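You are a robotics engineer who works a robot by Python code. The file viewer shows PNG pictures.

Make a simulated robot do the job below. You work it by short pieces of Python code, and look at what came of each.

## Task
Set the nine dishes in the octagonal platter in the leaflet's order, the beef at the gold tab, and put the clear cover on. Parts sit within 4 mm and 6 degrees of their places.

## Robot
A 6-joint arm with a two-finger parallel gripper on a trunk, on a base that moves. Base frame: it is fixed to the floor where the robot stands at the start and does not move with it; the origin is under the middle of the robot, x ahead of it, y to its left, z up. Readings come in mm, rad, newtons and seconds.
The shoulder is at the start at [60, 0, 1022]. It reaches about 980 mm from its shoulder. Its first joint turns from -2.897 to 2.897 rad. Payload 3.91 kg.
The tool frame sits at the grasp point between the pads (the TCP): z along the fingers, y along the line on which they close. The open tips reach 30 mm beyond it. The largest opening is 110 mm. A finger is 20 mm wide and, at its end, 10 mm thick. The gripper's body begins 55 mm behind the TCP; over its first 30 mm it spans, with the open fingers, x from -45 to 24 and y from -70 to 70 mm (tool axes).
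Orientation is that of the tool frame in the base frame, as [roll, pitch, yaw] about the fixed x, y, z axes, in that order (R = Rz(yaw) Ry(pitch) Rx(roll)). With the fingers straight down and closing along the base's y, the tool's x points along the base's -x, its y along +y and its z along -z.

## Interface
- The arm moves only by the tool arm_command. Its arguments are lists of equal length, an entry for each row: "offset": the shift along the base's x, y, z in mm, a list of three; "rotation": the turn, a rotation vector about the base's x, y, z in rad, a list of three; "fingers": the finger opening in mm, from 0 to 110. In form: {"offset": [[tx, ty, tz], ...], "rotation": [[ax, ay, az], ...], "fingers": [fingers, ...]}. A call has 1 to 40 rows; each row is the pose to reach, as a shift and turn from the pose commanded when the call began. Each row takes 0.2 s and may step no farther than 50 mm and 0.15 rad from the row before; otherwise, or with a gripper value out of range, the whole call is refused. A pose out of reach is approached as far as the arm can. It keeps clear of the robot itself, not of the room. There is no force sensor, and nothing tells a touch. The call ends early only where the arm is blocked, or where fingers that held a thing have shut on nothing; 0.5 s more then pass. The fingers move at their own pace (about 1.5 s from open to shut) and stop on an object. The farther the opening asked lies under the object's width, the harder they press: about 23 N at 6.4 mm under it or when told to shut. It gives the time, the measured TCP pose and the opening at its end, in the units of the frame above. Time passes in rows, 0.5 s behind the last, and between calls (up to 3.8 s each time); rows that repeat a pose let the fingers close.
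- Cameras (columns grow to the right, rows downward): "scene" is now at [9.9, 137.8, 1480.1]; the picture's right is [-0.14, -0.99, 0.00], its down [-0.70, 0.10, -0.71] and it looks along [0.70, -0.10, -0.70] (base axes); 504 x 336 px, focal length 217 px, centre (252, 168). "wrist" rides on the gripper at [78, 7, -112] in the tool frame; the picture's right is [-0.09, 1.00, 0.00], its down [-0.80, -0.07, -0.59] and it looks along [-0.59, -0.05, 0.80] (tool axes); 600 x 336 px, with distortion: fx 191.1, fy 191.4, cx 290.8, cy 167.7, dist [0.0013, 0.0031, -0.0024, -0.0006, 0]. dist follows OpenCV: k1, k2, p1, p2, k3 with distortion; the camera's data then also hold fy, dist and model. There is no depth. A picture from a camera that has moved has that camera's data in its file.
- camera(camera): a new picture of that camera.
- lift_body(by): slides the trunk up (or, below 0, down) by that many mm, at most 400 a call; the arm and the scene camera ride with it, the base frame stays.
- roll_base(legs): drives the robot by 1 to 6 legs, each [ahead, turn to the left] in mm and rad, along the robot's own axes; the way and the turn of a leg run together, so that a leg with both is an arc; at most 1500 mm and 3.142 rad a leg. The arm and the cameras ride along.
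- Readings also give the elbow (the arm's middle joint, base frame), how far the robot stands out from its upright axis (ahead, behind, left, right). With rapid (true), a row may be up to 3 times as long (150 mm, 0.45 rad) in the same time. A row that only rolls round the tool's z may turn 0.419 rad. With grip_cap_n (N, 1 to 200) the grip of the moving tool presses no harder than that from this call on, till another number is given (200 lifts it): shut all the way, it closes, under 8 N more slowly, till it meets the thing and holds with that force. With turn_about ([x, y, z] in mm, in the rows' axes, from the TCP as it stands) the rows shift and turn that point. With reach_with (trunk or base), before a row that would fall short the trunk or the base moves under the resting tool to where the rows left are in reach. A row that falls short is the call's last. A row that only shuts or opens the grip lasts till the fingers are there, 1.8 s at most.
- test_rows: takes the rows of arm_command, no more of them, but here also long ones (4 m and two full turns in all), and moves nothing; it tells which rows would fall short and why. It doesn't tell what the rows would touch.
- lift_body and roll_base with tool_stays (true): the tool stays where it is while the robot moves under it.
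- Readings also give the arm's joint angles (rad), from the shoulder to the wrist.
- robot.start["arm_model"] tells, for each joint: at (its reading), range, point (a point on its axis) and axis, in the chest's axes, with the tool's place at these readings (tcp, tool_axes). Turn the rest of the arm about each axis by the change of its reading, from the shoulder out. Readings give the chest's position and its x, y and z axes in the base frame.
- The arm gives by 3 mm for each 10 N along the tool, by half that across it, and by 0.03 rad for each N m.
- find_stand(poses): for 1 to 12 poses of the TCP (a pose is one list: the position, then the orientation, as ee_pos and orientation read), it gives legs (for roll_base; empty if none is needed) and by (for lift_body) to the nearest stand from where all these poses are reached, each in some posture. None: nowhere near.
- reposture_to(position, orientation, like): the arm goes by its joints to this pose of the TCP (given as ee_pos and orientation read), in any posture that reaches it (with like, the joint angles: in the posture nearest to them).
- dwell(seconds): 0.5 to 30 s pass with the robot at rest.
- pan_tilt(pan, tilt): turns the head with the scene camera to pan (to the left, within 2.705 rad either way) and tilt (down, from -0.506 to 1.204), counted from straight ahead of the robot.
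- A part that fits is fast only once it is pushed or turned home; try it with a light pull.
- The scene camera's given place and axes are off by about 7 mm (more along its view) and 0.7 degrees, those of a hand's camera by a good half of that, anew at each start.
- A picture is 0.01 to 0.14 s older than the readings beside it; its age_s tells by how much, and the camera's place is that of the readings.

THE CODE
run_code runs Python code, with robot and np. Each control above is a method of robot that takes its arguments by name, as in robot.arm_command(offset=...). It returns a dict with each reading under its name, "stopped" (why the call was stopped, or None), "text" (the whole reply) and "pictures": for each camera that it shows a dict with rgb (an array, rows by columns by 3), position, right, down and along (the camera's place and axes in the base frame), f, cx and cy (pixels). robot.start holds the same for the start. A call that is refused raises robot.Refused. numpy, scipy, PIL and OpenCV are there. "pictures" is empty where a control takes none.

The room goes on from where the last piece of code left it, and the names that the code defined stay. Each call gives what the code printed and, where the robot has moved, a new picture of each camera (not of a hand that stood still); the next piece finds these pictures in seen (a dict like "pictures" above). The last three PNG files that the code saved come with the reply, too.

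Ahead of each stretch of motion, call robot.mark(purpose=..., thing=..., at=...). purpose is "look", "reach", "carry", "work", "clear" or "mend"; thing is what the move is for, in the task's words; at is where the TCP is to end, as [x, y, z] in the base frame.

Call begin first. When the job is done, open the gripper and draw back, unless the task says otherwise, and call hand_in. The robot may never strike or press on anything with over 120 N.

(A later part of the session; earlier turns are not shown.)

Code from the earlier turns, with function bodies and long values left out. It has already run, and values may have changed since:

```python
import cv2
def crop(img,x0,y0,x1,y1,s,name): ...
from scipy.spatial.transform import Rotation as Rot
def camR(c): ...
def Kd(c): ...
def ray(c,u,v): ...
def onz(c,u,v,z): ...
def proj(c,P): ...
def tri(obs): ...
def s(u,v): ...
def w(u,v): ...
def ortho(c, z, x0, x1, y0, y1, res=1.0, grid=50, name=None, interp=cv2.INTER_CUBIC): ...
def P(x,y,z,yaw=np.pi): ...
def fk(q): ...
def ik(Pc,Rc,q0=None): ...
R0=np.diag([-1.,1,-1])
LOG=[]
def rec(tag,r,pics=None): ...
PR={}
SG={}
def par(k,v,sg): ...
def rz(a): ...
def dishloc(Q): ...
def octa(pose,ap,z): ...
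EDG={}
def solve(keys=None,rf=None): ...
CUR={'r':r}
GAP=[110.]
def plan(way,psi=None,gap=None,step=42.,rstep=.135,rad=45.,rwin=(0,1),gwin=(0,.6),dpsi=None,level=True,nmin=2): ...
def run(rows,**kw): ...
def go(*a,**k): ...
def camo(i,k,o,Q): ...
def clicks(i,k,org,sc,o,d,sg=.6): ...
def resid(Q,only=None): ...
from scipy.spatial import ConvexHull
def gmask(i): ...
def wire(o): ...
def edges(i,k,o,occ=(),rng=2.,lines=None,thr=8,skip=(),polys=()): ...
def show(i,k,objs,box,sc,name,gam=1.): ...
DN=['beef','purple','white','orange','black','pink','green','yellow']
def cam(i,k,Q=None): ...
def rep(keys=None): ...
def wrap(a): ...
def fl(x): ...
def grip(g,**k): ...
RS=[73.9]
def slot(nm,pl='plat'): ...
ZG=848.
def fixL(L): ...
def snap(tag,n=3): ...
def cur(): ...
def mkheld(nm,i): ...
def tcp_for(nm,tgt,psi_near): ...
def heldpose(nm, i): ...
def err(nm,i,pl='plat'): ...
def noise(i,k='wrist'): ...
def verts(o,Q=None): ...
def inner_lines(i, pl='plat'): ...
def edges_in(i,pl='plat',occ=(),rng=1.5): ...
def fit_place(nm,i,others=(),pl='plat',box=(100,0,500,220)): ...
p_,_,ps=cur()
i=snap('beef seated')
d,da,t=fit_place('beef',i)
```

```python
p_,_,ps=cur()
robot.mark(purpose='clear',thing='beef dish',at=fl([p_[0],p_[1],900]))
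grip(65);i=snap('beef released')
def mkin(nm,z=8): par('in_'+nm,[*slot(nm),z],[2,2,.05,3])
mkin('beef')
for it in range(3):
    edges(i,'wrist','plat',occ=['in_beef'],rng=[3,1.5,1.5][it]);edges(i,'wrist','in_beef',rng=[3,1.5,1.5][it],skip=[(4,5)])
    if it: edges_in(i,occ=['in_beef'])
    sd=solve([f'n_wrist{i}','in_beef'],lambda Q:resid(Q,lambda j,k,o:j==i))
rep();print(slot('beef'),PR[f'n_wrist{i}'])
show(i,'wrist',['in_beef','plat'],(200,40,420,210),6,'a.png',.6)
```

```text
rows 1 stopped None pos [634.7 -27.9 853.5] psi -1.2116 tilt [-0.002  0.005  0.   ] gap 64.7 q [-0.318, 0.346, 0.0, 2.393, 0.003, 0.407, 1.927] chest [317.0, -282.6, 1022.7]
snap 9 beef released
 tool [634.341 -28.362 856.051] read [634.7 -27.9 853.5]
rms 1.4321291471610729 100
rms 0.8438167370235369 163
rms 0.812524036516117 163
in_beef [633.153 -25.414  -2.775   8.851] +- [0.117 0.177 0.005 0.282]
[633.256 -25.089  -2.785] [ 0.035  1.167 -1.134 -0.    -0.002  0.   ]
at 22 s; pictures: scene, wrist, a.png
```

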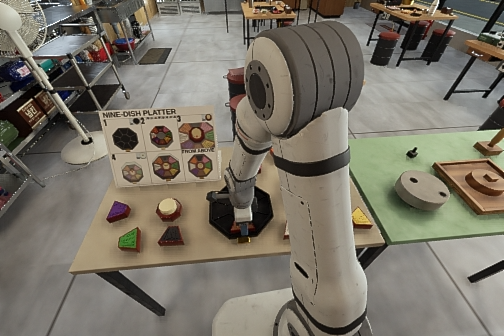

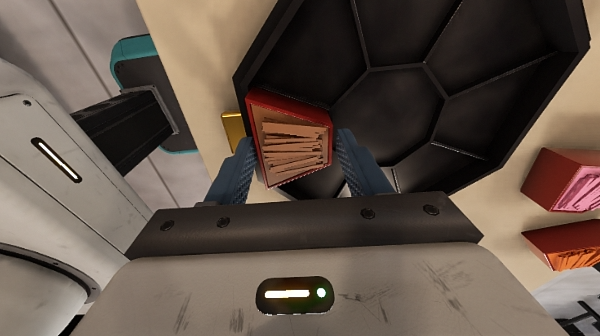

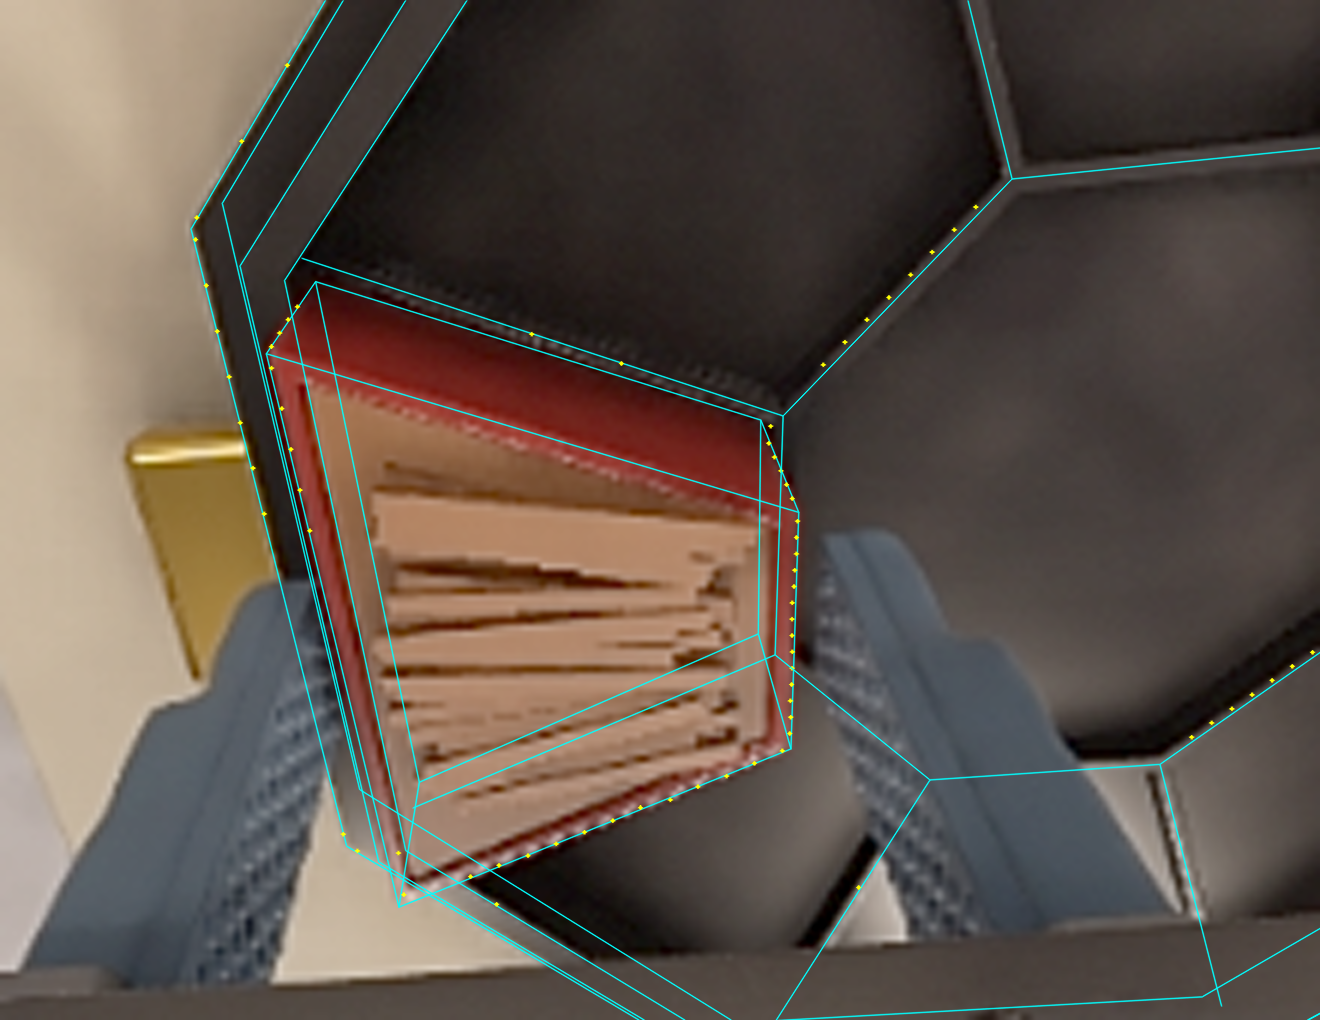

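```python
ONT=[n for n in DN if n!='beef']+['centre']
def to_dish(nm,psi_near,zh=893,zt_=915,via=(),gap=74):
    b=PR[nm];ps=psi_near+(b[2]+np.pi/2-psi_near+np.pi/2)%np.pi-np.pi/2;p_,_,_=cur()
    rows=plan([[p_[0],p_[1],zt_],*via,[b[0],b[1],zt_],[b[0],b[1],zh]],psi=ps,gap=gap,rad=35,rwin=(.12,.97),gwin=(.3,1))
    tx=robot.test_rows(**rows)['text'];print(tx);assert tx.startswith('every')
    robot.mark(purpose='reach',thing=nm+' dish',at=fl([b[0],b[1],ZG]))
    run(rows);return snap('above '+nm)
def fit_dish(nm,i,occ=()):
    print('before',PR[nm])
    for it in range(3):
        edges(i,'wrist',nm,rng=[4,2,1.5][it],occ=occ)
        sd=solve([f'n_wrist{i}',nm],lambda Q:resid(Q,lambda j,k,o:o==nm))
    print('after',PR[nm],sd[nm],'n',PR[f'n_wrist{i}'])
    show(i,'wrist',ONT,(100,0,500,220),4,'a.png')
ZG=847.
i=to_dish('purple',0.3);fit_dish('purple',i)
```

```text
every row is in reach
rows 16 stopped None pos [577.9 416.3 890.1] psi 0.2896 tilt [-0.002 -0.002 -0.   ] gap 74.1 q [-0.874, 0.979, 0.0, 1.016, -0.003, 1.147, 0.986] chest [317.1, -282.4, 1022.7]
snap 10 above purple
 tool [578.986 416.632 891.829] read [577.9 416.3 890.1]
before [580.402 417.305   1.862]
rms 0.7888626022677963 117
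rms 0.7123644865034 125
rms 0.7001457803192332 124
after [580.758 417.601   1.867] [0.218 0.215 0.003] n [-3.162 -1.802 -1.297 -0.001  0.002 -0.   ]
at 26 s; pictures: scene, wrist, a.png
```

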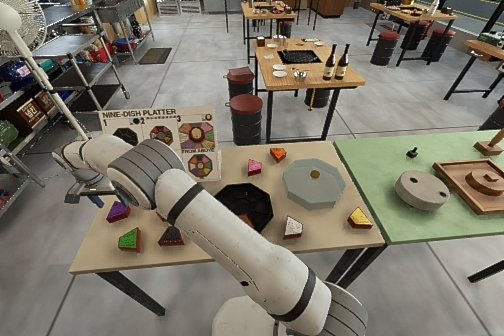

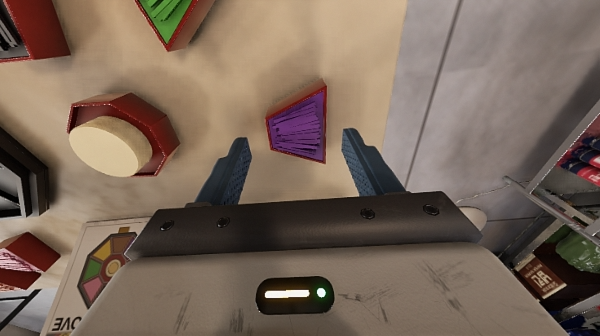

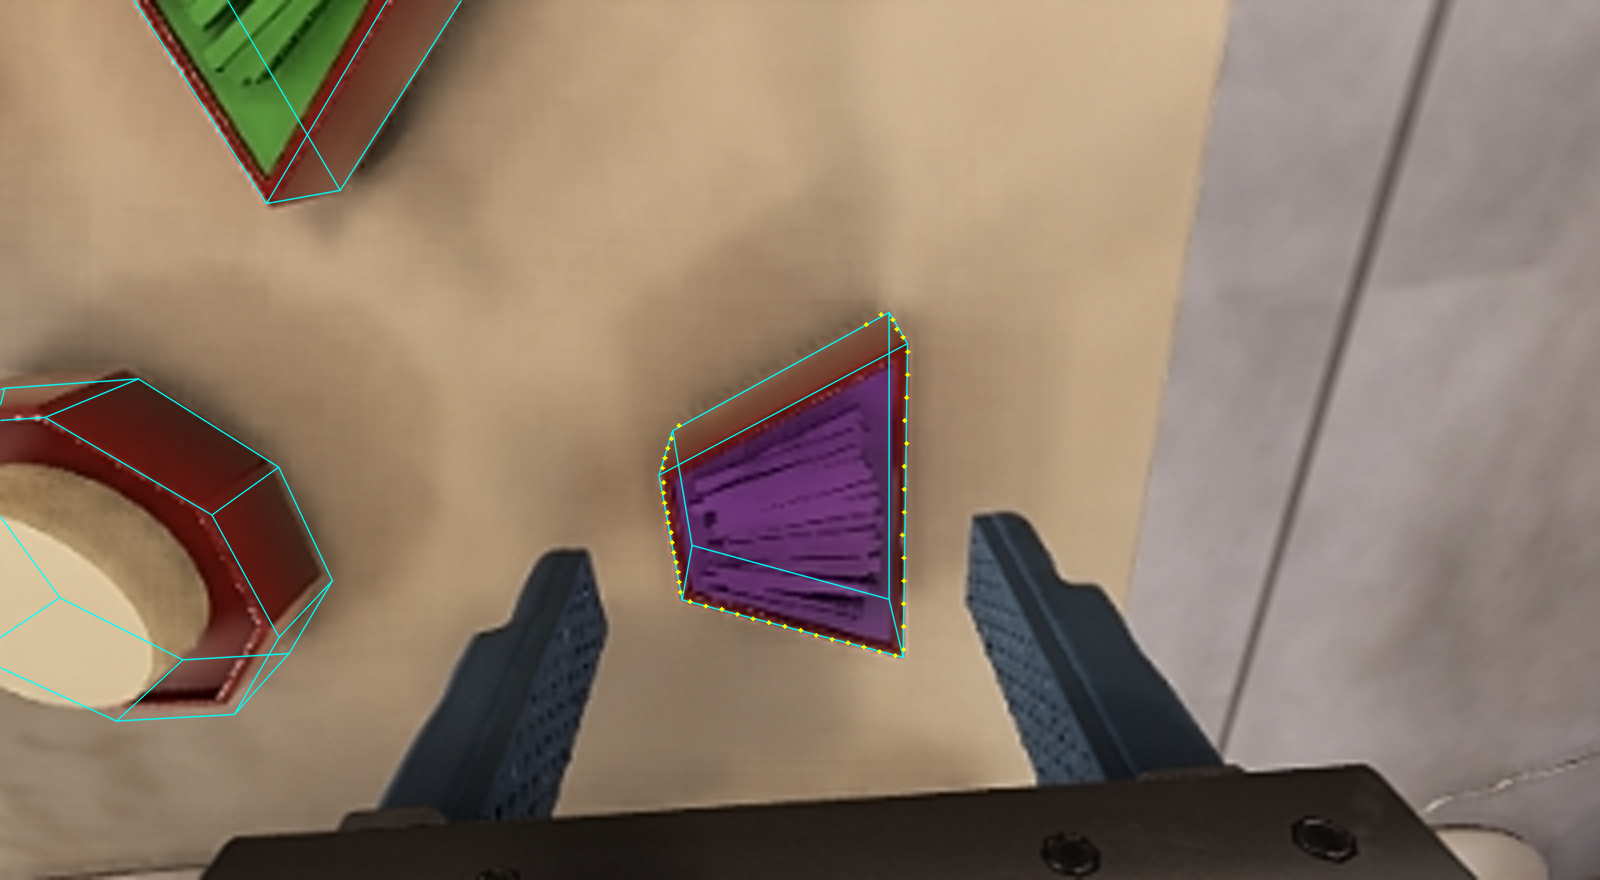

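```python
def toolcorr(i):
    L=LOG[i];n=PR[f'n_wrist{i}'];c0=camo(i,'wrist','held',PR)['position'];Rn=Rot.from_rotvec(n[3:]).as_matrix()
    return Rn@(L['p']-c0)+c0+n[:3],Rn@L['R']
def cur():
    r=CUR['r']
    if 'snap' in CUR and CUR['snap'][0] is r: p_,R=toolcorr(CUR['snap'][1])
    else: R=Rot.from_euler('xyz',r['orientation']).as_matrix();p_=np.array(r['ee_pos'],float)
    M=R@R0.T;return p_,R,np.arctan2(M[1,0],M[0,0])
for k in list(EDG):
    if k[0] in(6,8) or (k[0]==7 and k[2].startswith('held')): EDG.pop(k)
PR.pop('n_wrist6');PR.pop('n_wrist8')
clicks(10,'wrist',(100,0),4,'centre',{15:(128,370),14:(278,462),13:(330,577),7:(45,415),6:(205,512),4:(232,712)},.8)
solve(['centre','ceshape'],lambda Q:resid(Q,lambda j,k,o:o=='centre'))
for it in range(2):
    for o in('green','black','purple','plat','pink'): edges(10,'wrist',o,rng=[3,1.5][it])
    edges(10,'wrist','centre',polys=[[(60,125),(110,125),(140,180),(60,180)]])
    sd=solve()
rep(['m_wrist','zt','dish','plat','pshape','thick','purple','centre','ceshape','in_beef'])
for j in range(11):
    if f'n_wrist{j}' in PR: print(j,PR[f'n_wrist{j}'])
def pick(nm,depth=11.5):
    b=PR[nm];p_,_,ps=cur();z=PR['zt'][0]+PR['dish'][3]-depth+30
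    da=(b[2]+np.pi/2-ps+np.pi/2)%np.pi-np.pi/2
    go([[b[0],b[1],z+22],[b[0],b[1],z]],dpsi=da,step=22,rwin=(0,.5),rad=12)
    r=grip(48);assert 52<r['finger_gap']<58
    par('held_'+nm,[0,0,depth-30,wrap(b[2]-ps-da),0,0],[2,.7,1.2,.01,.006,.012])
def carry(nm,dps_hint=None,zt_=915,via=(),above=42):
    p_,_,ps0=cur();t=slot(nm);near=ps0+(wrap(t[2]-PR[nm][2]) if dps_hint is None else dps_hint)
    xy,ps=tcp_for(nm,t,near);zh=PR['zt'][0]+above+30-PR['held_'+nm][2]
    rows=plan([[p_[0],p_[1],zt_],*via,[*xy,zt_],[*xy,zh]],psi=ps,rad=35,rwin=(.1,.93),step=38)
    tx=robot.test_rows(**rows)['text'];print(tx);assert tx.startswith('every')
    robot.mark(purpose='carry',thing=nm+' dish',at=fl([*xy,855]))
    run(rows);ONT.remove(nm);return snap(nm+' over pocket')
INS=['in_beef']
pick('purple');i=carry('purple');fit_place('purple',i,INS)
```

```text
rms 0.6638313351879324 27
rms 0.8929048832088472 2525
rms 0.8465899769491596 2538
m_wrist [-2.086 -1.673  9.556  0.006 -0.006  0.003  0.517 -0.314 -0.008  0.001] +- [0.234 0.28  0.646 0.002 0.001 0.001 0.25  0.312 0.002 0.001]
zt [799.038] +- [0.605]
dish [32.677 78.506 55.558 30.01 ] +- [0.174 0.173 0.127 0.131]
plat [702.226   0.487   3.495] +- [0.349 0.335 0.001]
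pshape [113.608  15.349 106.666 102.131  23.201  43.611  12.134   5.   ] +- [ 0.158  0.192  0.198  0.182  0.204  0.076  0.232 10.   ]
thick [1.404 0.931] +- [0.148 0.165]
purple [582.079 418.468   1.861] +- [0.589 0.598 0.004]
centre [630.474 247.681   3.399] +- [0.49  0.49  0.005]
ceshape [40.868 28.765 28.    45.615] +- [ 0.148  0.317 10.     3.189]
in_beef [633.39  -24.985  -2.778   8.985] +- [0.369 0.389 0.005 0.358]
0 [ 0.485 -0.078  0.519  0.001 -0.001 -0.   ]
1 [-0.166 -0.357  2.115 -0.001 -0.001  0.001]
2 [-0.843 -0.736 -0.883  0.     0.     0.001]
3 [-0.699 -0.463 -0.248 -0.     0.001  0.001]
4 [ 0.866 -0.536 -0.351  0.001  0.     0.   ]
5 [ 0.789  0.571  0.203  0.003  0.    -0.   ]
7 [ 0.811  1.516  0.332 -0.     0.001 -0.001]
9 [ 0.399  0.904 -0.761  0.    -0.001  0.   ]
10 [-1.828 -1.056 -1.04   0.     0.    -0.001]
rows 4 stopped None pos [585.3 419.9 846.1] psi 0.2896 tilt [-0.002  0.005  0.   ] gap 74.1 q [-0.864, 1.051, 0.0, 0.997, 0.005, 1.098, 0.972] chest [317.0, -282.5, 1022.6]
rows 1 stopped None pos [585.6 420.1 846.5] psi 0.2906 tilt [-0.003  0.007  0.   ] gap 55.3 q [-0.864, 1.051, 0.0, 0.995, 0.005, 1.1, 0.97] chest [317.2, -282.4, 1022.6]
every row is in reach
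rows 14 stopped None pos [636.6  30.1 888.5] psi 1.1356 tilt [ 0.002 -0.001 -0.   ] gap 55.2 q [-0.429, 0.325, 0.0, 2.26, 0.002, 0.555, -0.307] chest [317.1, -282.7, 1022.7]
snap 11 purple over pocket
 tool [636.557  30.081 890.3  ] read [636.6  30.1 888.5]
rms 0.7896353542534695 93
rms 0.6458072414191569 165
rms 0.6609067824974459 162
n [-0.315 -1.27  -0.388 -0.003  0.002  0.001] held [ -3.063   0.166 -17.071   1.572  -0.003  -0.002]
err radial -1.18 tang 5.35 yaw -0.0000 bottom above table 43.54
at 31 s; pictures: scene, wrist, a.png
```

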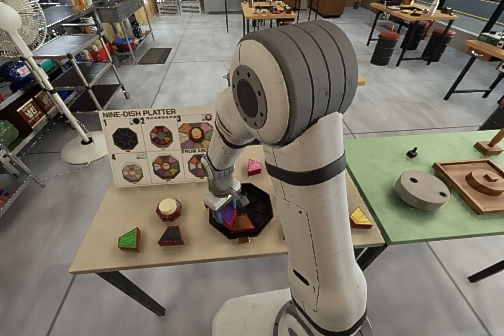

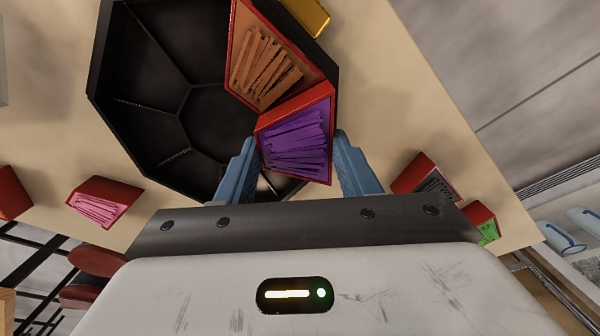

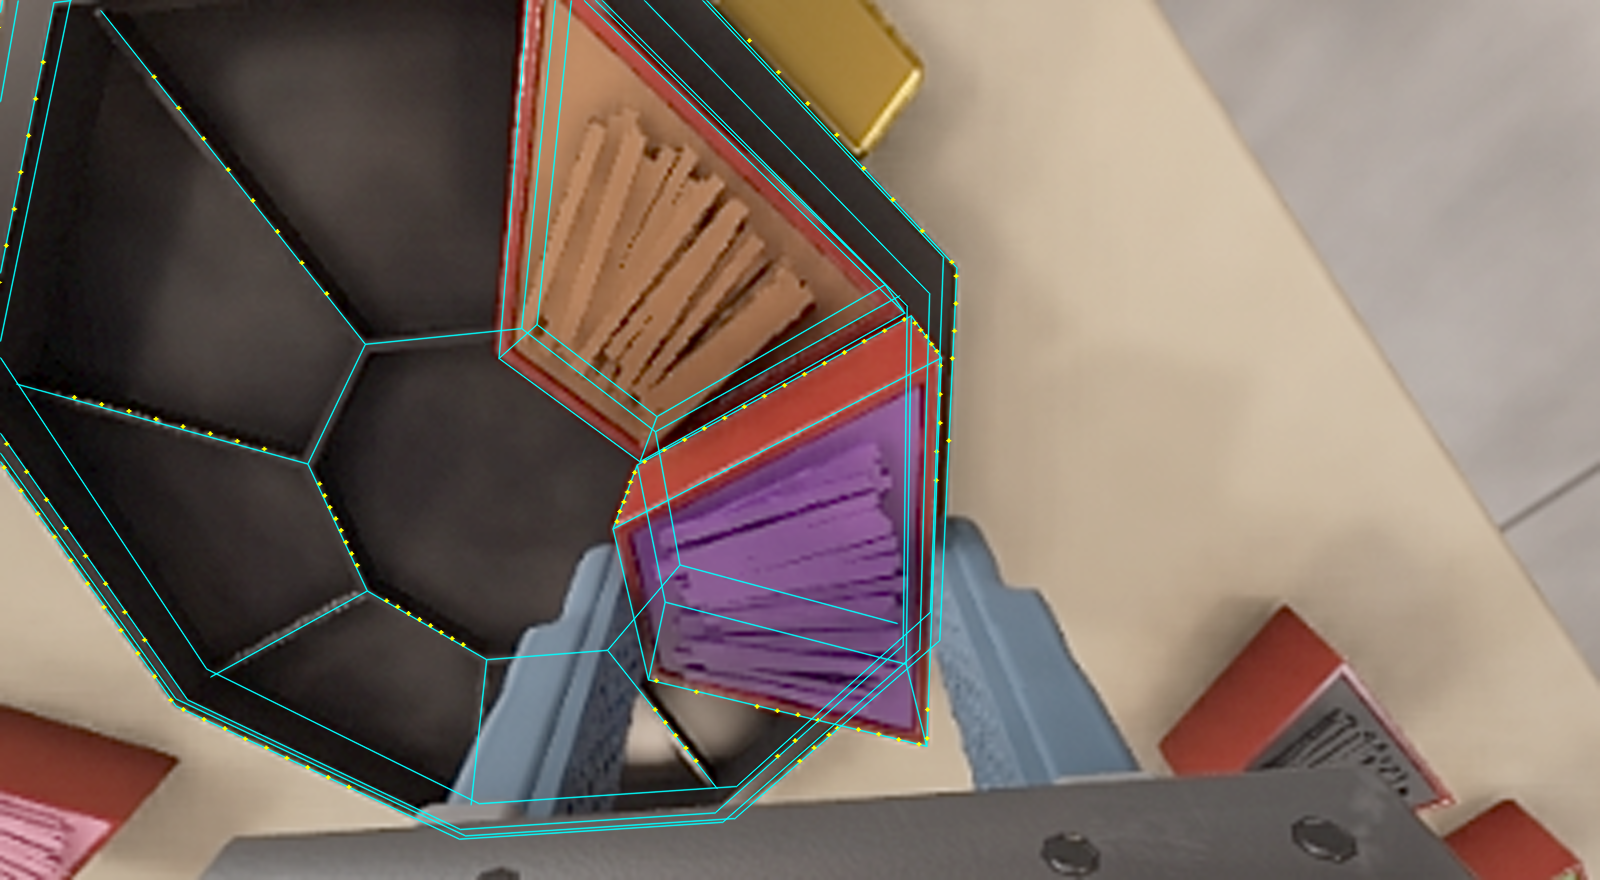

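```python
CMD=[np.array([636.1,31.4,890.])];HIST=[]
_run=run
def run(rows,**kw):
    r=_run(rows,**kw);CMD[0]=CMD[0]+np.array(rows['offset'][-1]);print('  cmd',CMD[0]);return r
BI=np.array([-.4,.3,0])
def lower1(nm,i,zb=15.,inward=.4,w=.75):
    d,da,t=err(nm,i);p_,_,ps=cur();hb=heldpose(nm,i)[2]-PR['zt'][0]
    print('true-cmd',p_-CMD[0]);HIST.append((nm,'hover',p_-CMD[0]))
    slack=w*(CMD[0]+BI-p_)
    xy=p_[:2]+d-inward*np.array([np.cos(t[2]),np.sin(t[2])])-slack[:2]
    go([[*xy,p_[2]-6],[*xy,p_[2]-(hb-zb)]],dpsi=da,step=10,rad=4,rwin=(0,.4))
    j=snap(nm+' over dividers');fit_place(nm,j,INS);print('true-cmd',cur()[0]-CMD[0]);HIST.append((nm,'low',cur()[0]-CMD[0]));return j
i=lower1('purple',11)
```

```text
err radial -1.18 tang 5.35 yaw -0.0000 bottom above table 43.54
true-cmd [-0.135 -2.852 -0.347]
rows 5 stopped None pos [638.   33.2 862.9] psi 1.1356 tilt [0.002 0.001 0.   ] gap 55.2 q [-0.431, 0.396, 0.0, 2.264, 0.003, 0.482, -0.307] chest [317.2, -282.4, 1022.6]
  cmd [637.829  34.218 861.458]
snap 12 purple over dividers
 tool [636.928  33.566 861.242] read [638.   33.2 862.9]
rms 0.9505795045897675 133
rms 0.8051006150592834 185
rms 0.8074179659516415 195
n [ 0.775 -1.84  -0.12  -0.003  0.001 -0.   ] held [ -3.026   0.173 -17.124   1.572  -0.004  -0.003]
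err radial -1.51 tang 1.98 yaw -0.0013 bottom above table 14.71
true-cmd [-0.212 -2.841 -0.585]
at 32 s; pictures: scene, wrist, a.png
```

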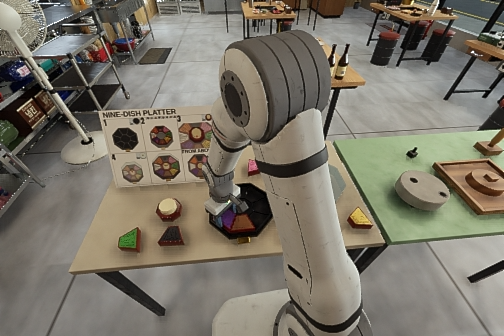

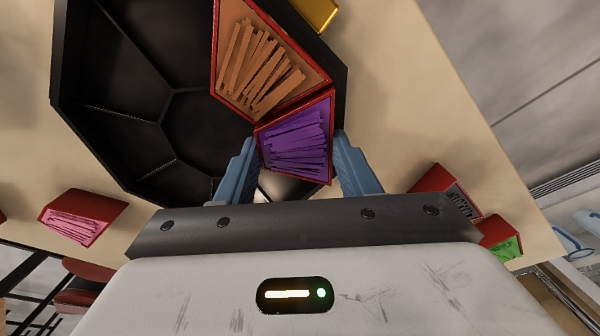

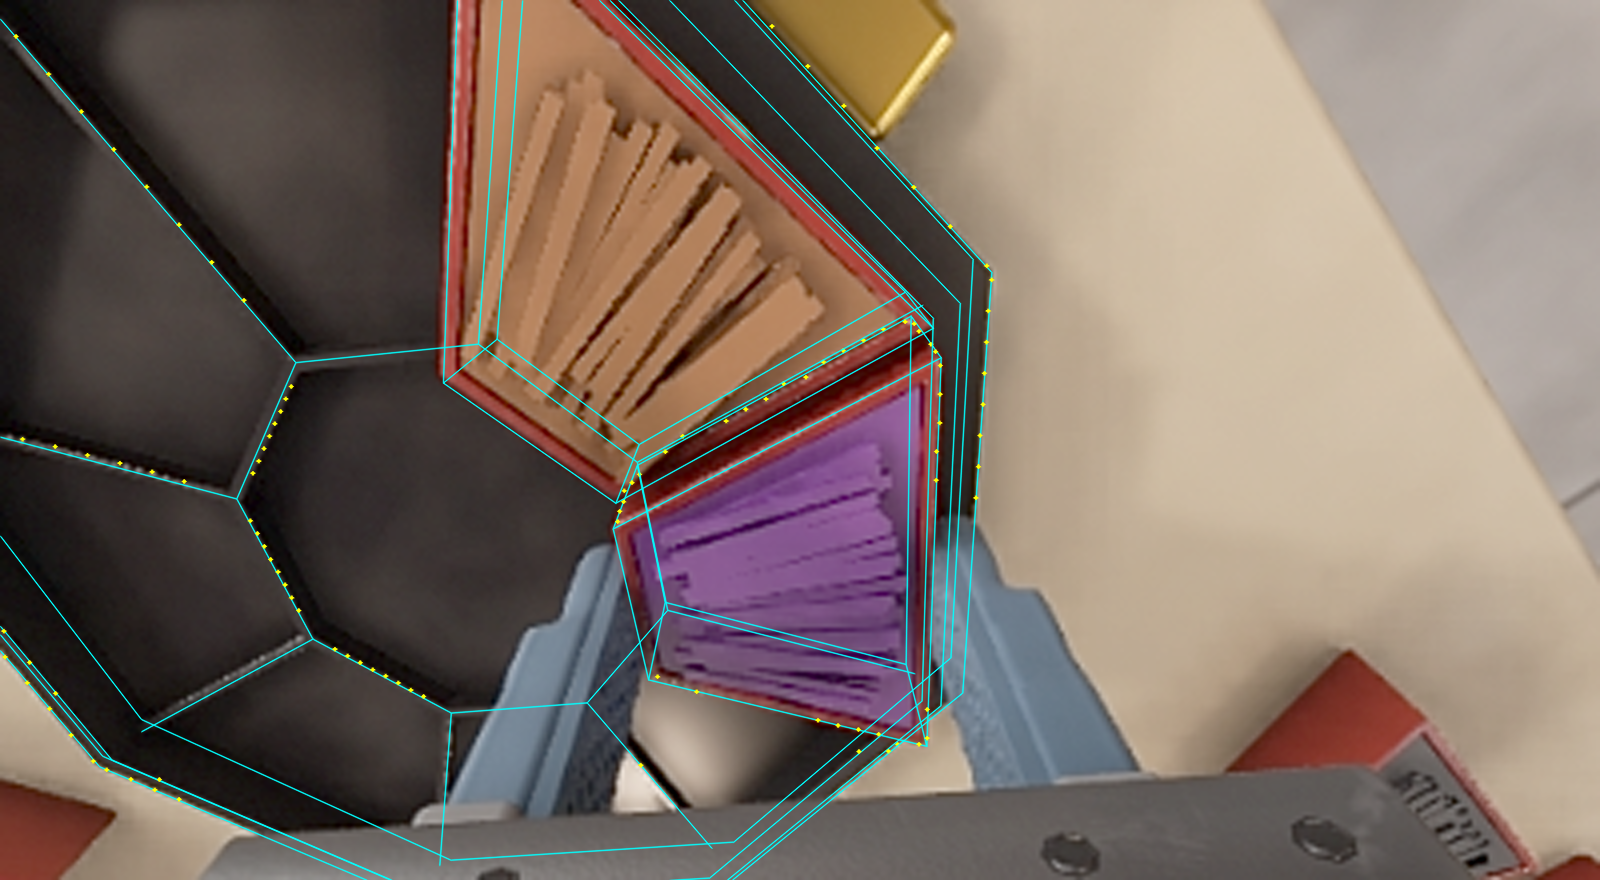

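```python
def fit_place(nm,i,others=(),pl='plat',box=(100,0,500,220),held=True):
    h=f'held_{nm}@{i}';SG[f'n_wrist{i}']=np.array([2,2,1,.002,.002,.004])
    for it in range(3):
        edges(i,'wrist',pl,occ=[h]+list(others),rng=[3.5,1.5,1.5][it])
        if held: edges(i,'wrist',h,rng=[4,1.5,1.5][it])
        if it: edges_in(i,pl,occ=[h]+list(others))
        solve([f'n_wrist{i}','held_'+nm],lambda Q:resid(Q,lambda j,k,o:j==i or o.startswith('held_'+nm)))
    print('n',PR[f'n_wrist{i}'],'held',PR['held_'+nm])
    show(i,'wrist',[h,pl]+list(others),box,4,'a.png',.6)
    return err(nm,i,pl)
def lower1(nm,i,zb=15.,inward=.3,w=.3):
    d,da,t=err(nm,i);p_,_,ps=cur();hb=heldpose(nm,i)[2]-PR['zt'][0]
    print('true-cmd',p_-CMD[0]);HIST.append((nm,'hover',p_-CMD[0]))
    slack=w*(CMD[0]+BI-p_)
    xy=p_[:2]+d-inward*np.array([np.cos(t[2]),np.sin(t[2])])-slack[:2]
    go([[*xy,p_[2]-5],[*xy,p_[2]-(hb-zb)]],dpsi=da,step=10,rad=3,rwin=(0,.3))
    j=snap(nm+' over dividers');fit_place(nm,j,INS,held=False);print('true-cmd',cur()[0]-CMD[0]);HIST.append((nm,'low',cur()[0]-CMD[0]));return j
def seat(nm,i,zb=7.8,g=.9):
    d,da,t=err(nm,i);hb=heldpose(nm,i)[2]-PR['zt'][0];dz=zb-hb;d=d*g
    fr=[.05,.2,.6,1] if np.linalg.norm(d)>.7 else [.3,.7,1]
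    run(dict(offset=[fl([*d,dz*f]) for f in fr],rotation=[[0,0,float(da)]]*len(fr),fingers=[GAP[0]]*len(fr)))
    j=snap(nm+' seated');fit_place(nm,j,INS,held=False);print('true-cmd',cur()[0]-CMD[0]);return j
EDG.pop((12,'wrist','held_purple@12'))
i=seat('purple',12)
```

```text
err radial -1.51 tang 1.98 yaw -0.0013 bottom above table 14.71
rows 4 stopped None pos [637.4  35.9 854.6] psi 1.1356 tilt [-0.    -0.001 -0.   ] gap 55.2 q [-0.438, 0.414, 0.0, 2.258, 0.002, 0.469, -0.298] chest [317.0, -282.6, 1022.7]
  cmd [637.336  36.405 854.551]
snap 13 purple seated
 tool [636.261  37.509 855.733] read [637.4  35.9 854.6]
rms 0.6682613369038106 89
rms 0.6680245254605606 146
rms 0.7419057180134525 156
n [ 0.562 -3.368 -0.19  -0.003  0.003  0.002] held [ -3.063   0.166 -17.071   1.572  -0.003  -0.002]
err radial 0.67 tang 0.29 yaw -0.0003 bottom above table 9.18
true-cmd [-0.912 -2.456  0.736]
at 33 s; pictures: scene, wrist, a.png
```

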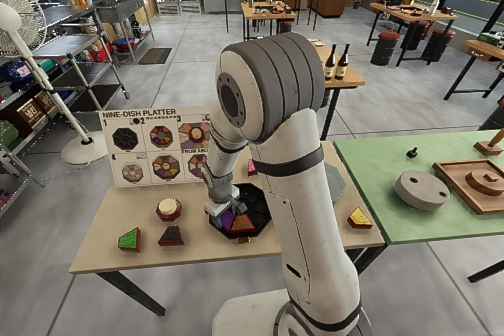

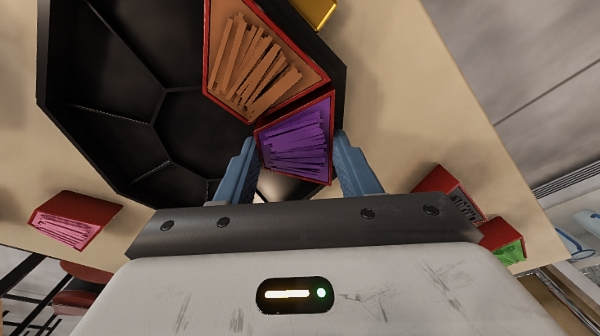

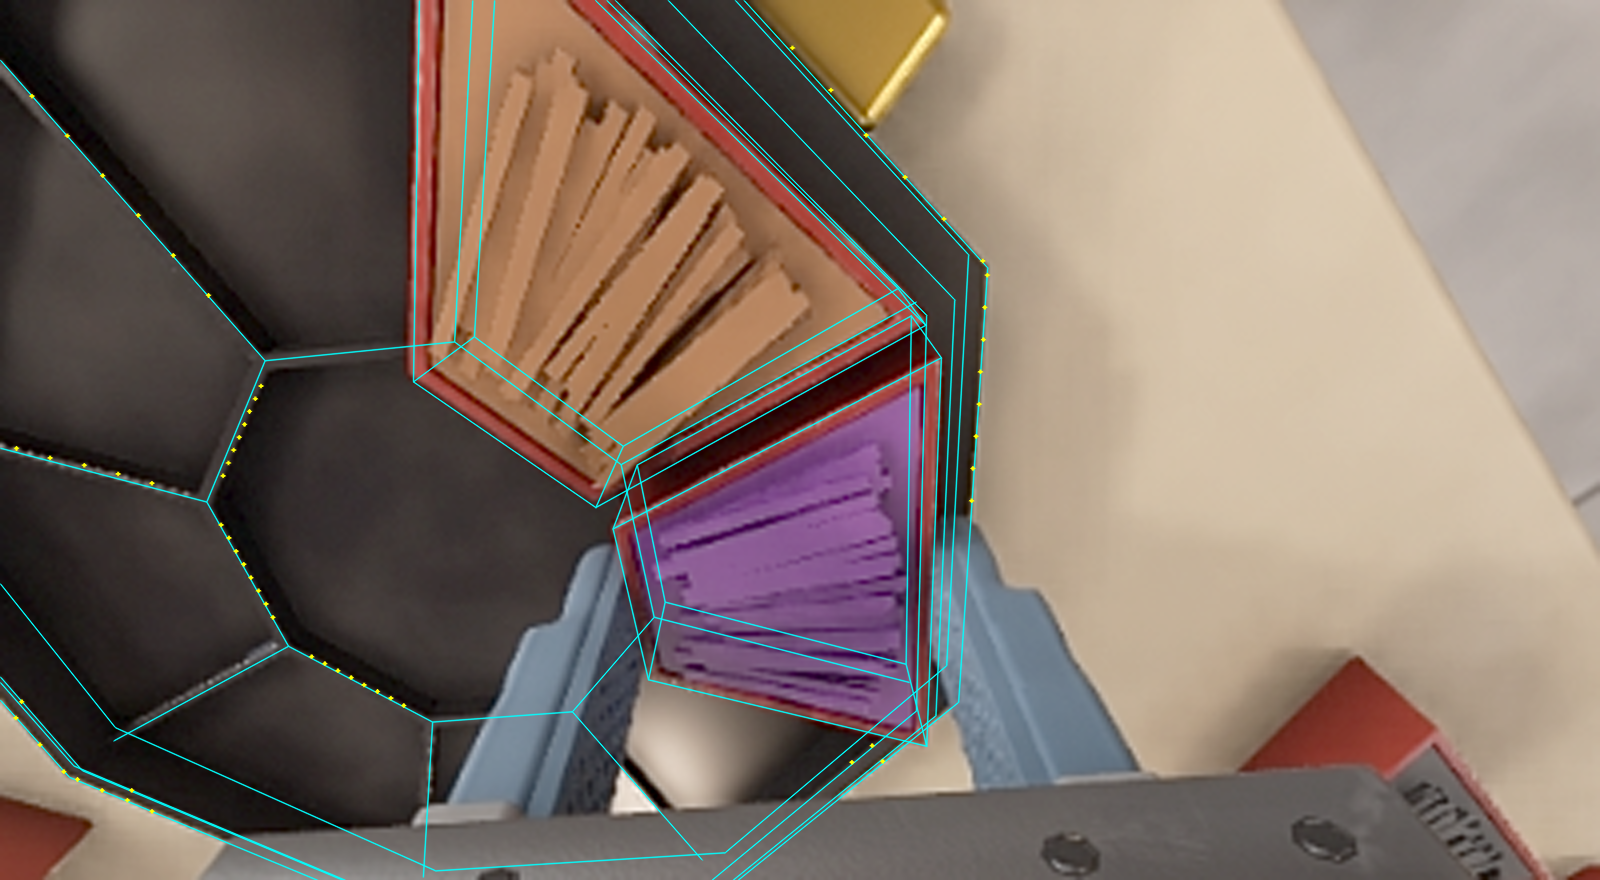

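```python
def release(nm,i):
    h=heldpose(nm,i);par('in_'+nm,[h[0],h[1],h[3],8.5],[2,2,.05,3]);INS.append('in_'+nm)
    p_,_,_=cur();robot.mark(purpose='clear',thing=nm+' dish',at=fl([p_[0],p_[1],900]));grip(65)
def top_edges(i,o,occ=(),rng=2.,ls=None):
    n=8 if 'centre' in o else 4
    ls=ls or [(j,(j+1)%n) for j in range(n)]
    al=[(a,b) for a in range(2*n) for b in range(2*n) if (a,b) not in ls and (b,a) not in ls]
    V=proj(cam(i,'wrist'),verts(o));hv=list(ConvexHull(V[:2*n]).vertices);hs={frozenset((hv[j],hv[j-1])) for j in range(len(hv))}
    return edges(i,'wrist',o,occ=occ,rng=rng,skip=al,lines=[l for l in ls if frozenset(l) not in hs])
release('purple',13)
for it in range(2):
    for o in('pink','black'): edges(11,'wrist',o,rng=2.5-it)
    top_edges(11,'in_beef',occ=['held_purple@11']);top_edges(13,'in_beef',rng=2.5-it);edges(13,'wrist','pink',rng=2.5-it)
    sd=solve()
rep(['m_wrist','zt','dish','plat','pshape','thick','in_beef','held_purple','held_beef','fing','bias'])
for j in range(14):
    if f'n_wrist{j}' in PR: print(j,PR[f'n_wrist{j}'])
err('purple',13);print(slot('beef'))
b=PR['white'];p_,_,ps=cur()
print(robot.test_rows(offset=[fl(np.array([b[0],b[1],z])-p_) for z in(893,846)],rotation=[[0,0,float(b[2]-np.pi/2-ps)]]*2,fingers=[74,74])['text'])
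i=to_dish('white',0.);fit_dish('white',i)
```

```text
rows 1 stopped None pos [637.2  36.  854.7] psi 1.1346 tilt [ 0.003 -0.004 -0.   ] gap 64.9 q [-0.44, 0.412, 0.0, 2.262, -0.003, 0.463, -0.293] chest [316.9, -282.5, 1022.7]
  cmd [637.336  36.405 854.551]
rms 0.8308629943291965 3160
rms 0.8147622757326882 3150
m_wrist [-2.594 -1.717  9.442  0.008 -0.008  0.003 -0.372 -0.501 -0.008 -0.   ] +- [0.18  0.257 0.564 0.001 0.001 0.001 0.12  0.279 0.002 0.   ]
zt [799.26] +- [0.536]
dish [32.916 78.64  55.53  29.908] +- [0.144 0.155 0.108 0.12 ]
plat [701.979   1.112   3.494] +- [0.298 0.277 0.001]
pshape [113.596  15.502 106.42  101.859  23.685  43.405  13.067   5.   ] +- [ 0.145  0.156  0.174  0.154  0.167  0.065  0.178 10.   ]
thick [2.021 1.593] +- [0.128 0.147]
in_beef [633.053 -24.878  -2.781   8.981] +- [0.298 0.29  0.002 0.235]
held_purple [ -3.139   0.145 -17.18    1.573  -0.002  -0.003] +- [0.272 0.14  0.5   0.003 0.005 0.007]
held_beef [ -3.064   0.103 -17.262  -1.577  -0.      0.009] +- [0.274 0.148 0.458 0.003 0.006 0.008]
fing [ 9.466 30.877  0.253] +- [0.132 0.358 0.173]
bias [-0.184 -0.078] +- [0.02  0.041]
0 [ 0.5   -0.145  0.429  0.001 -0.001 -0.001]
1 [-0.311 -0.343  2.126 -0.001 -0.002  0.   ]
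2 [-0.698 -0.388 -0.849  0.     0.     0.001]
3 [-0.624 -0.27  -0.088 -0.     0.001  0.001]
4 [ 0.908 -0.151 -0.043  0.     0.001  0.   ]
5 [ 0.875  0.9    0.586  0.003  0.002 -0.001]
7 [ 0.633  1.741  0.554  0.     0.    -0.001]
9 [ 0.125  0.961 -0.545  0.001 -0.002  0.   ]
10 [-1.36  -0.596 -1.216  0.001 -0.    -0.   ]
11 [-0.733 -0.454 -0.675 -0.001 -0.     0.   ]
12 [ 0.569 -1.062 -0.159 -0.001 -0.     0.001]
13 [ 0.201 -2.721 -0.352  0.001  0.001  0.003]
err radial 0.77 tang -0.13 yaw 0.0023 bottom above table 9.06
[633.196 -24.222  -2.789]
every row is in reach
every row is in reach
rows 12 stopped None pos [ 657.8 -198.1  892.2] psi -0.0036 tilt [ 0.003 -0.001  0.   ] gap 74.1 q [0.192, 0.141, 0.0, 2.541, 0.003, 0.457, 0.208] chest [316.9, -282.6, 1022.6]
  cmd [ 659.749 -196.011  892.851]
snap 14 above white
 tool [ 656.67  -197.843  893.255] read [ 657.8 -198.1  892.2]
before [ 659.614 -196.416    1.557]
rms 1.5785311096816814 180
rms 1.3736824518907678 167
rms 1.2865690815582764 174
after [ 659.654 -196.278    1.56 ] [0.144 0.172 0.004] n [-0.448 -1.326  3.965 -0.001 -0.001 -0.   ]
at 37 s; pictures: scene, wrist, a.png
```

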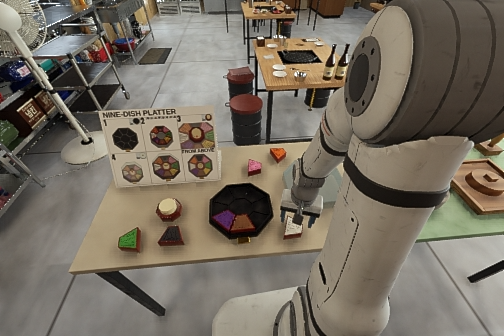

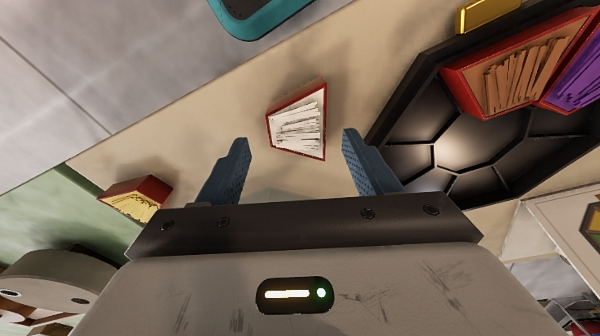

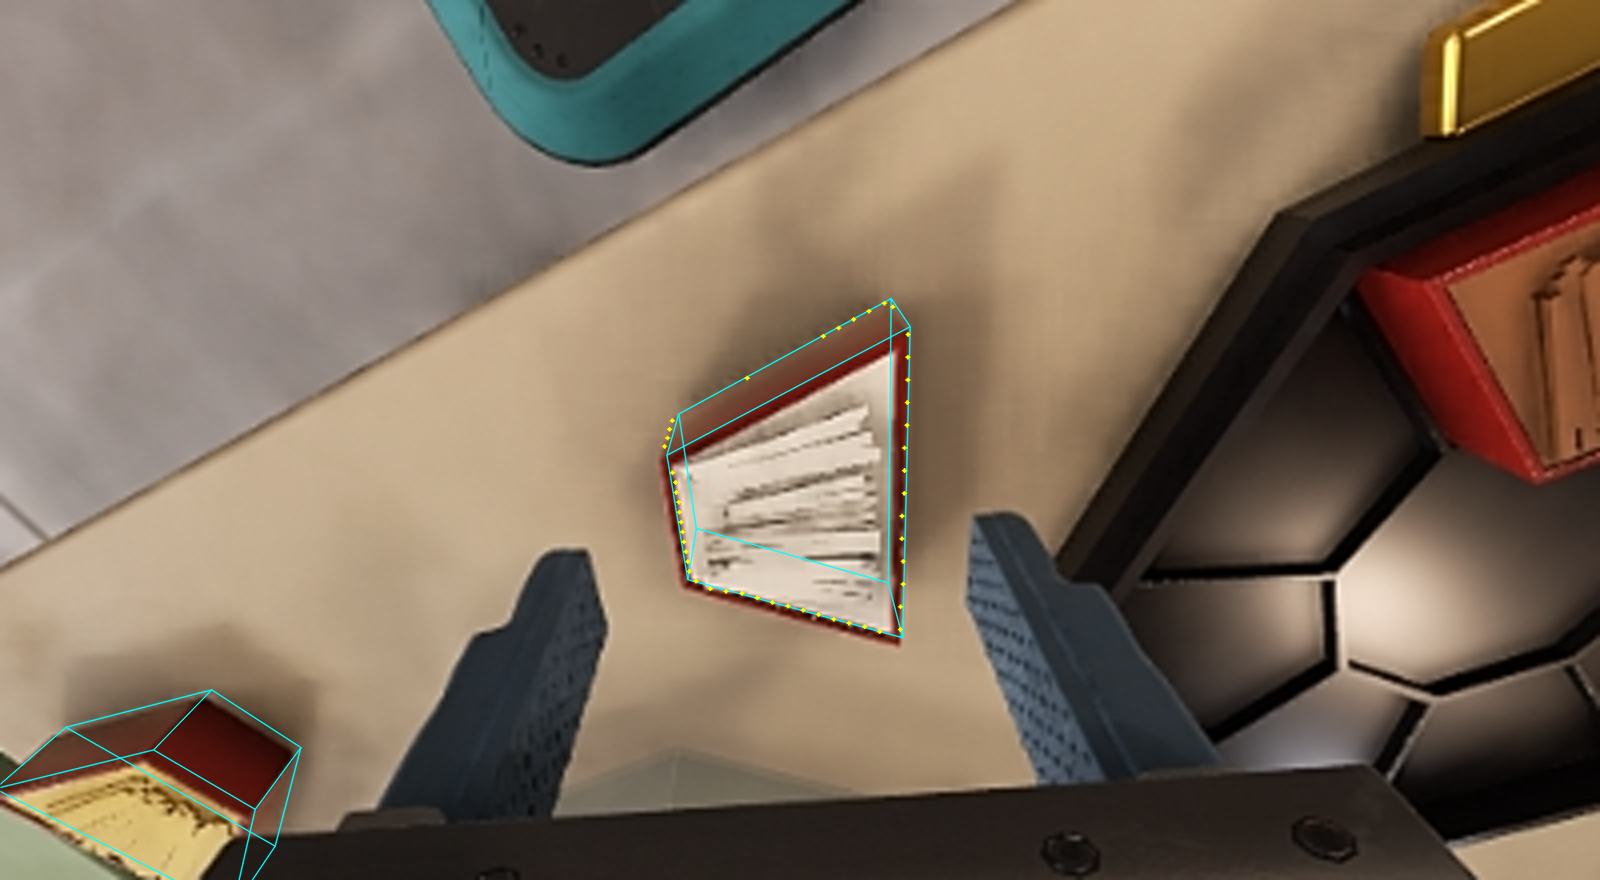

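```python
ARGS={}
def edges(i,k,o,occ=(),rng=2.,lines=None,thr=8,skip=(),polys=()):
    c=camo(i,k,o,PR);X=verts(o);V=proj(c,X);img=LOG[i][k]['rgb'].astype(np.float32);H,W=img.shape[:2]
    m=gmask(i) if k=='wrist' else np.zeros((H,W),np.uint8)
    for q in occ:
        cq=camo(i,k,q,PR);Xq=verts(q)
        if 'centre' in q: Xq=np.r_[Xq,Xq[16]+octa([0,0,0],PR['ceshape'][2],0)]
        if ((Xq-cq['position'])@cq['along']).min()>10: cv2.fillConvexPoly(m,cv2.convexHull(np.round(proj(cq,Xq)).astype(np.int32)),1)
    for pl in polys: cv2.fillPoly(m,[np.array(pl,np.int32)],1)
    m=cv2.dilate(m,np.ones((5,5),np.uint8))
    if ((X-c['position'])@c['along']).min()<10: return 0
    n=32 if o.startswith('plat') else 16 if len(V)>8 else 8
    red=not(o.startswith('plat') or 'cover' in o)
    hv=ConvexHull(V[:n]).vertices;ls=[(hv[j],hv[(j+1)%len(hv)],1) for j in range(len(hv))]
    if lines: ls+=[(a,b,0) for a,b in lines]
    R_=[]
    for a,b,sil in ls:
        if (a,b) in skip or (b,a) in skip: continue
        d=V[b]-V[a];l=np.linalg.norm(d)
        if l<5 or l>700: continue
        d/=l;nn=np.array([d[1],-d[0]]);ts=np.linspace(2,l-2,max(2,min(14,int(l/2.5))));ss=np.arange(-rng-.5,rng+.51,.125);rows=[]
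        for t in ts:
            q=V[a]+t*d
            if not(4<q[0]<W-5 and 4<q[1]<H-5) or m[int(round(q[1])),int(round(q[0]))]: continue
            G=q+ss[:,None,None]*nn+np.array([-.8,0,.8])[None,:,None]*d
            pr=cv2.remap(img,G[...,0].astype(np.float32),G[...,1].astype(np.float32),cv2.INTER_CUBIC).mean(1)
            g=np.linalg.norm(pr[8:]-pr[:-8],axis=1)
            if red and sil:
                rd=np.log((np.clip(pr[:,0],0,None)+15)/(np.clip(pr[:,1],0,None)+15));g=g*(rd[:-8]>rd[8:])
            j=g.argmax()
            if g[j]<thr*1.7 or j in(0,len(g)-1): continue
            w_=np.clip(g-.7*g[j],0,None)*(np.abs(np.arange(len(g))-j)<8)
            rows.append((a,b,*(q+nn*(w_@ss[4:-4])/w_.sum()),.15+6/g[j],sil))
        R_+=[(*x[:4],x[4]*max(1,np.sqrt(len(rows)/3)),x[5]) for x in rows]
    if not R_: EDG.pop((i,k,o),None);return 0
    R_=np.array(R_);EDG[i,k,o]=(R_[:,0].astype(int),R_[:,1].astype(int),R_[:,2:4],R_[:,4],R_[:,5]);return len(R_)
PR['n_wrist14']=np.zeros(6)
for o in DN:
    edges(0,'scene',o,occ=['cover'] if o=='beef' else [],rng=1.5);edges(1,'scene',o,rng=1.5,polys=[[(385,205),(340,262),(400,262)]])
for (j,k,o) in list(EDG):
    if k=='wrist' and o in DN: edges(j,k,o,rng=2.5 if j==14 else 1.8)
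for it in range(2):
    edges(14,'wrist','yellow',rng=2.5-it);edges(14,'wrist','white',rng=2.5-it);edges(14,'wrist','plat',occ=INS,rng=2.5-it)
    sd=solve()
rep(['m_wrist','zt','dish','plat','pshape','thick','in_beef','white','fing','bias'])
for j in range(15):
    if f'n_wrist{j}' in PR: print(j,PR[f'n_wrist{j}'])
show(14,'wrist',['white','yellow','plat']+INS,(80,0,600,230),3,'a.png',.7)
```

```text
rms 0.7329321097178438 3316
rms 0.7231131050924108 3318
m_wrist [-2.756 -1.862  9.021  0.006 -0.007  0.003 -0.486 -0.387 -0.006 -0.001] +- [0.176 0.254 0.558 0.001 0.001 0.001 0.118 0.271 0.002 0.   ]
zt [799.834] +- [0.525]
dish [32.847 78.72  55.503 29.723] +- [0.132 0.147 0.102 0.109]
plat [702.045   1.171   3.495] +- [0.291 0.267 0.001]
pshape [113.525  15.293 106.386 101.899  23.413  43.386  12.877   5.   ] +- [ 0.139  0.151  0.17   0.15   0.16   0.064  0.172 10.   ]
thick [2.166 1.73 ] +- [0.128 0.148]
in_beef [633.1   -24.901  -2.781   8.703] +- [0.291 0.279 0.002 0.214]
white [ 660.231 -196.133    1.563] +- [0.342 0.319 0.003]
fing [ 9.478 30.82   0.282] +- [0.132 0.358 0.172]
bias [-0.108  0.025] +- [0.02  0.039]
0 [ 0.224 -0.035  0.427  0.001 -0.    -0.001]
1 [-0.44  -0.571  0.085  0.001 -0.001 -0.   ]
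2 [-0.681 -0.503 -0.338 -0.001 -0.     0.   ]
3 [-0.393  0.096 -0.109 -0.001  0.001  0.001]
4 [ 0.878 -0.162  0.044  0.001  0.001 -0.   ]
5 [ 0.892  0.863  0.631  0.003  0.001 -0.001]
7 [ 0.755  1.697  0.641 -0.     0.    -0.001]
9 [ 0.28   0.953 -0.448  0.001 -0.001 -0.   ]
10 [-1.437 -0.056 -0.551  0.001 -0.    -0.001]
11 [-0.737 -0.52  -0.487 -0.    -0.001  0.001]
12 [ 0.602 -0.93  -0.025 -0.001 -0.     0.001]
13 [ 0.247 -2.612 -0.233  0.001  0.     0.003]
14 [ 0.064 -0.461  0.243 -0.    -0.001  0.003]
at 37 s; pictures: a.png
```

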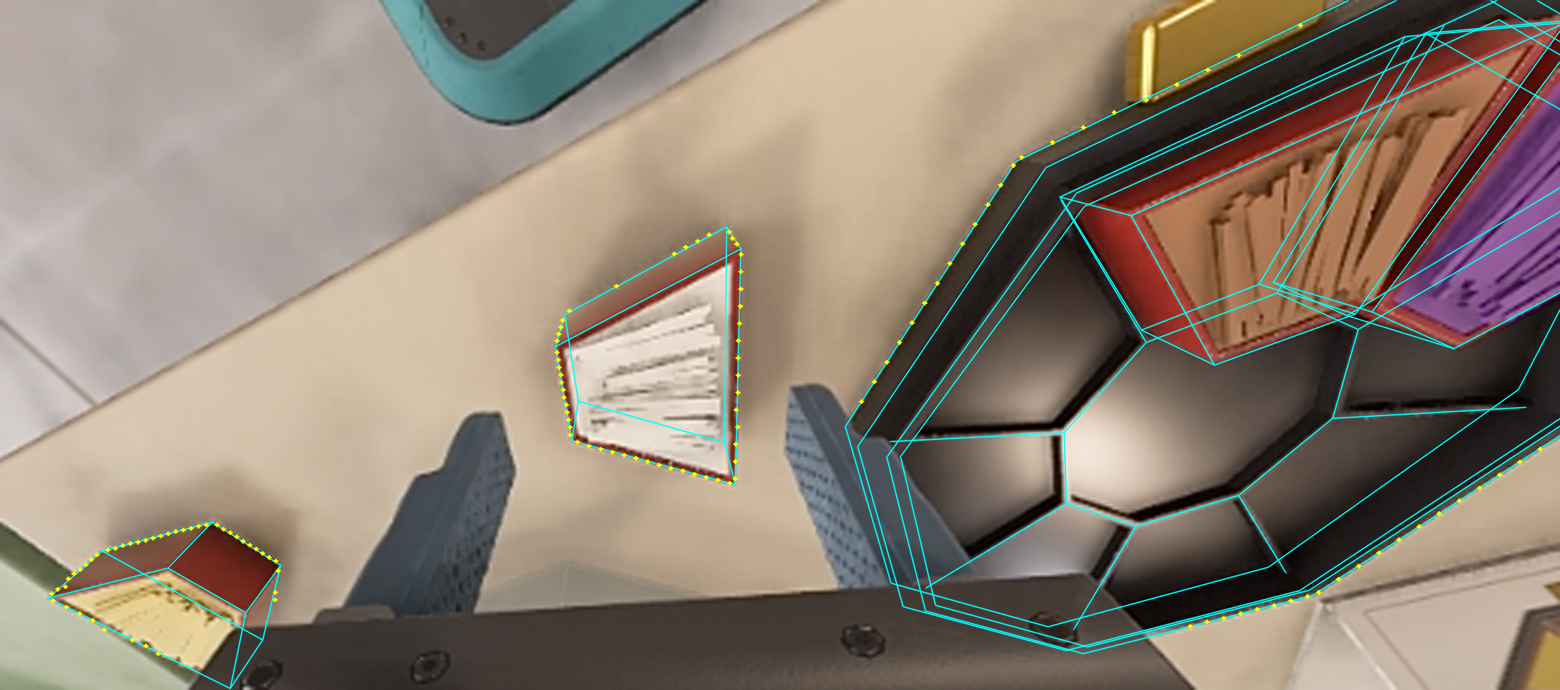

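```python
def pick(nm,depth=11.8,w=.5):
    b=PR[nm];p_,_,ps=cur();z=PR['zt'][0]+PR['dish'][3]-depth+30
    da=(b[2]+np.pi/2-ps+np.pi/2)%np.pi-np.pi/2;T=np.array([b[0],b[1],z])-w*(CMD[0]-p_)
    go([T+[0,0,22],T],dpsi=da,step=22,rwin=(0,.5),rad=12)
    r=grip(48);assert 52<r['finger_gap']<58
    i=snap(nm+' gripped',2);par('held_'+nm,[0,0,depth-30,wrap(b[2]-ps-da),0,0],[2.5,.7,1.2,.01,.006,.012])
    for rg in(4,2,1.5):
        edges(i,'wrist',f'held_{nm}@{i}',rng=rg);solve(['held_'+nm],lambda Q:resid(Q,lambda j,k,o:j==i))
    print('held',PR['held_'+nm]);EDG.pop((i,'wrist',f'held_{nm}@{i}'))
pick('white');i=carry('white');fit_place('white',i,INS)
```

```text
rows 4 stopped None pos [ 661.6 -196.3  845.5] psi -0.0136 tilt [ 0.005 -0.001  0.   ] gap 74.1 q [0.19, 0.29, 0.0, 2.552, 0.01, 0.297, 0.215] chest [317.1, -282.5, 1022.6]
  cmd [ 661.694 -195.094  847.405]
rows 1 stopped None pos [ 661.7 -196.   845.3] psi -0.0126 tilt [-0.007 -0.005 -0.   ] gap 55.4 q [0.183, 0.29, 0.0, 2.552, -0.019, 0.297, 0.25] chest [317.1, -282.5, 1022.6]
  cmd [ 661.694 -195.094  847.405]
snap 15 white gripped
 tool [ 661.843 -195.714  847.919] read [ 661.7 -196.   845.3]
rms 0.8317305911478031 42
rms 0.3667128857721256 42
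rms 0.359322734753486 42
held [  0.086   0.088 -18.048   1.572  -0.002   0.005]
every row is in reach
rows 11 stopped None pos [675.6  67.2 889.8] psi 0.3476 tilt [-0.001  0.007 -0.   ] gap 55.4 q [-0.417, 0.422, 0.0, 2.089, 0.01, 0.635, 0.461] chest [317.1, -282.5, 1022.6]
  cmd [676.509  70.461 889.369]
snap 16 white over pocket
 tool [676.733  67.017 890.072] read [675.6  67.2 889.8]
rms 1.4822750022032898 113
rms 0.46569962810882815 158
rms 0.47641151039893326 158
n [-1.303  0.437 -0.18   0.002 -0.001 -0.001] held [ -0.622   0.041 -17.02    1.57   -0.004   0.005]
err radial -1.62 tang 2.98 yaw -0.0047 bottom above table 43.41
at 42 s; pictures: scene, wrist, a.png
```

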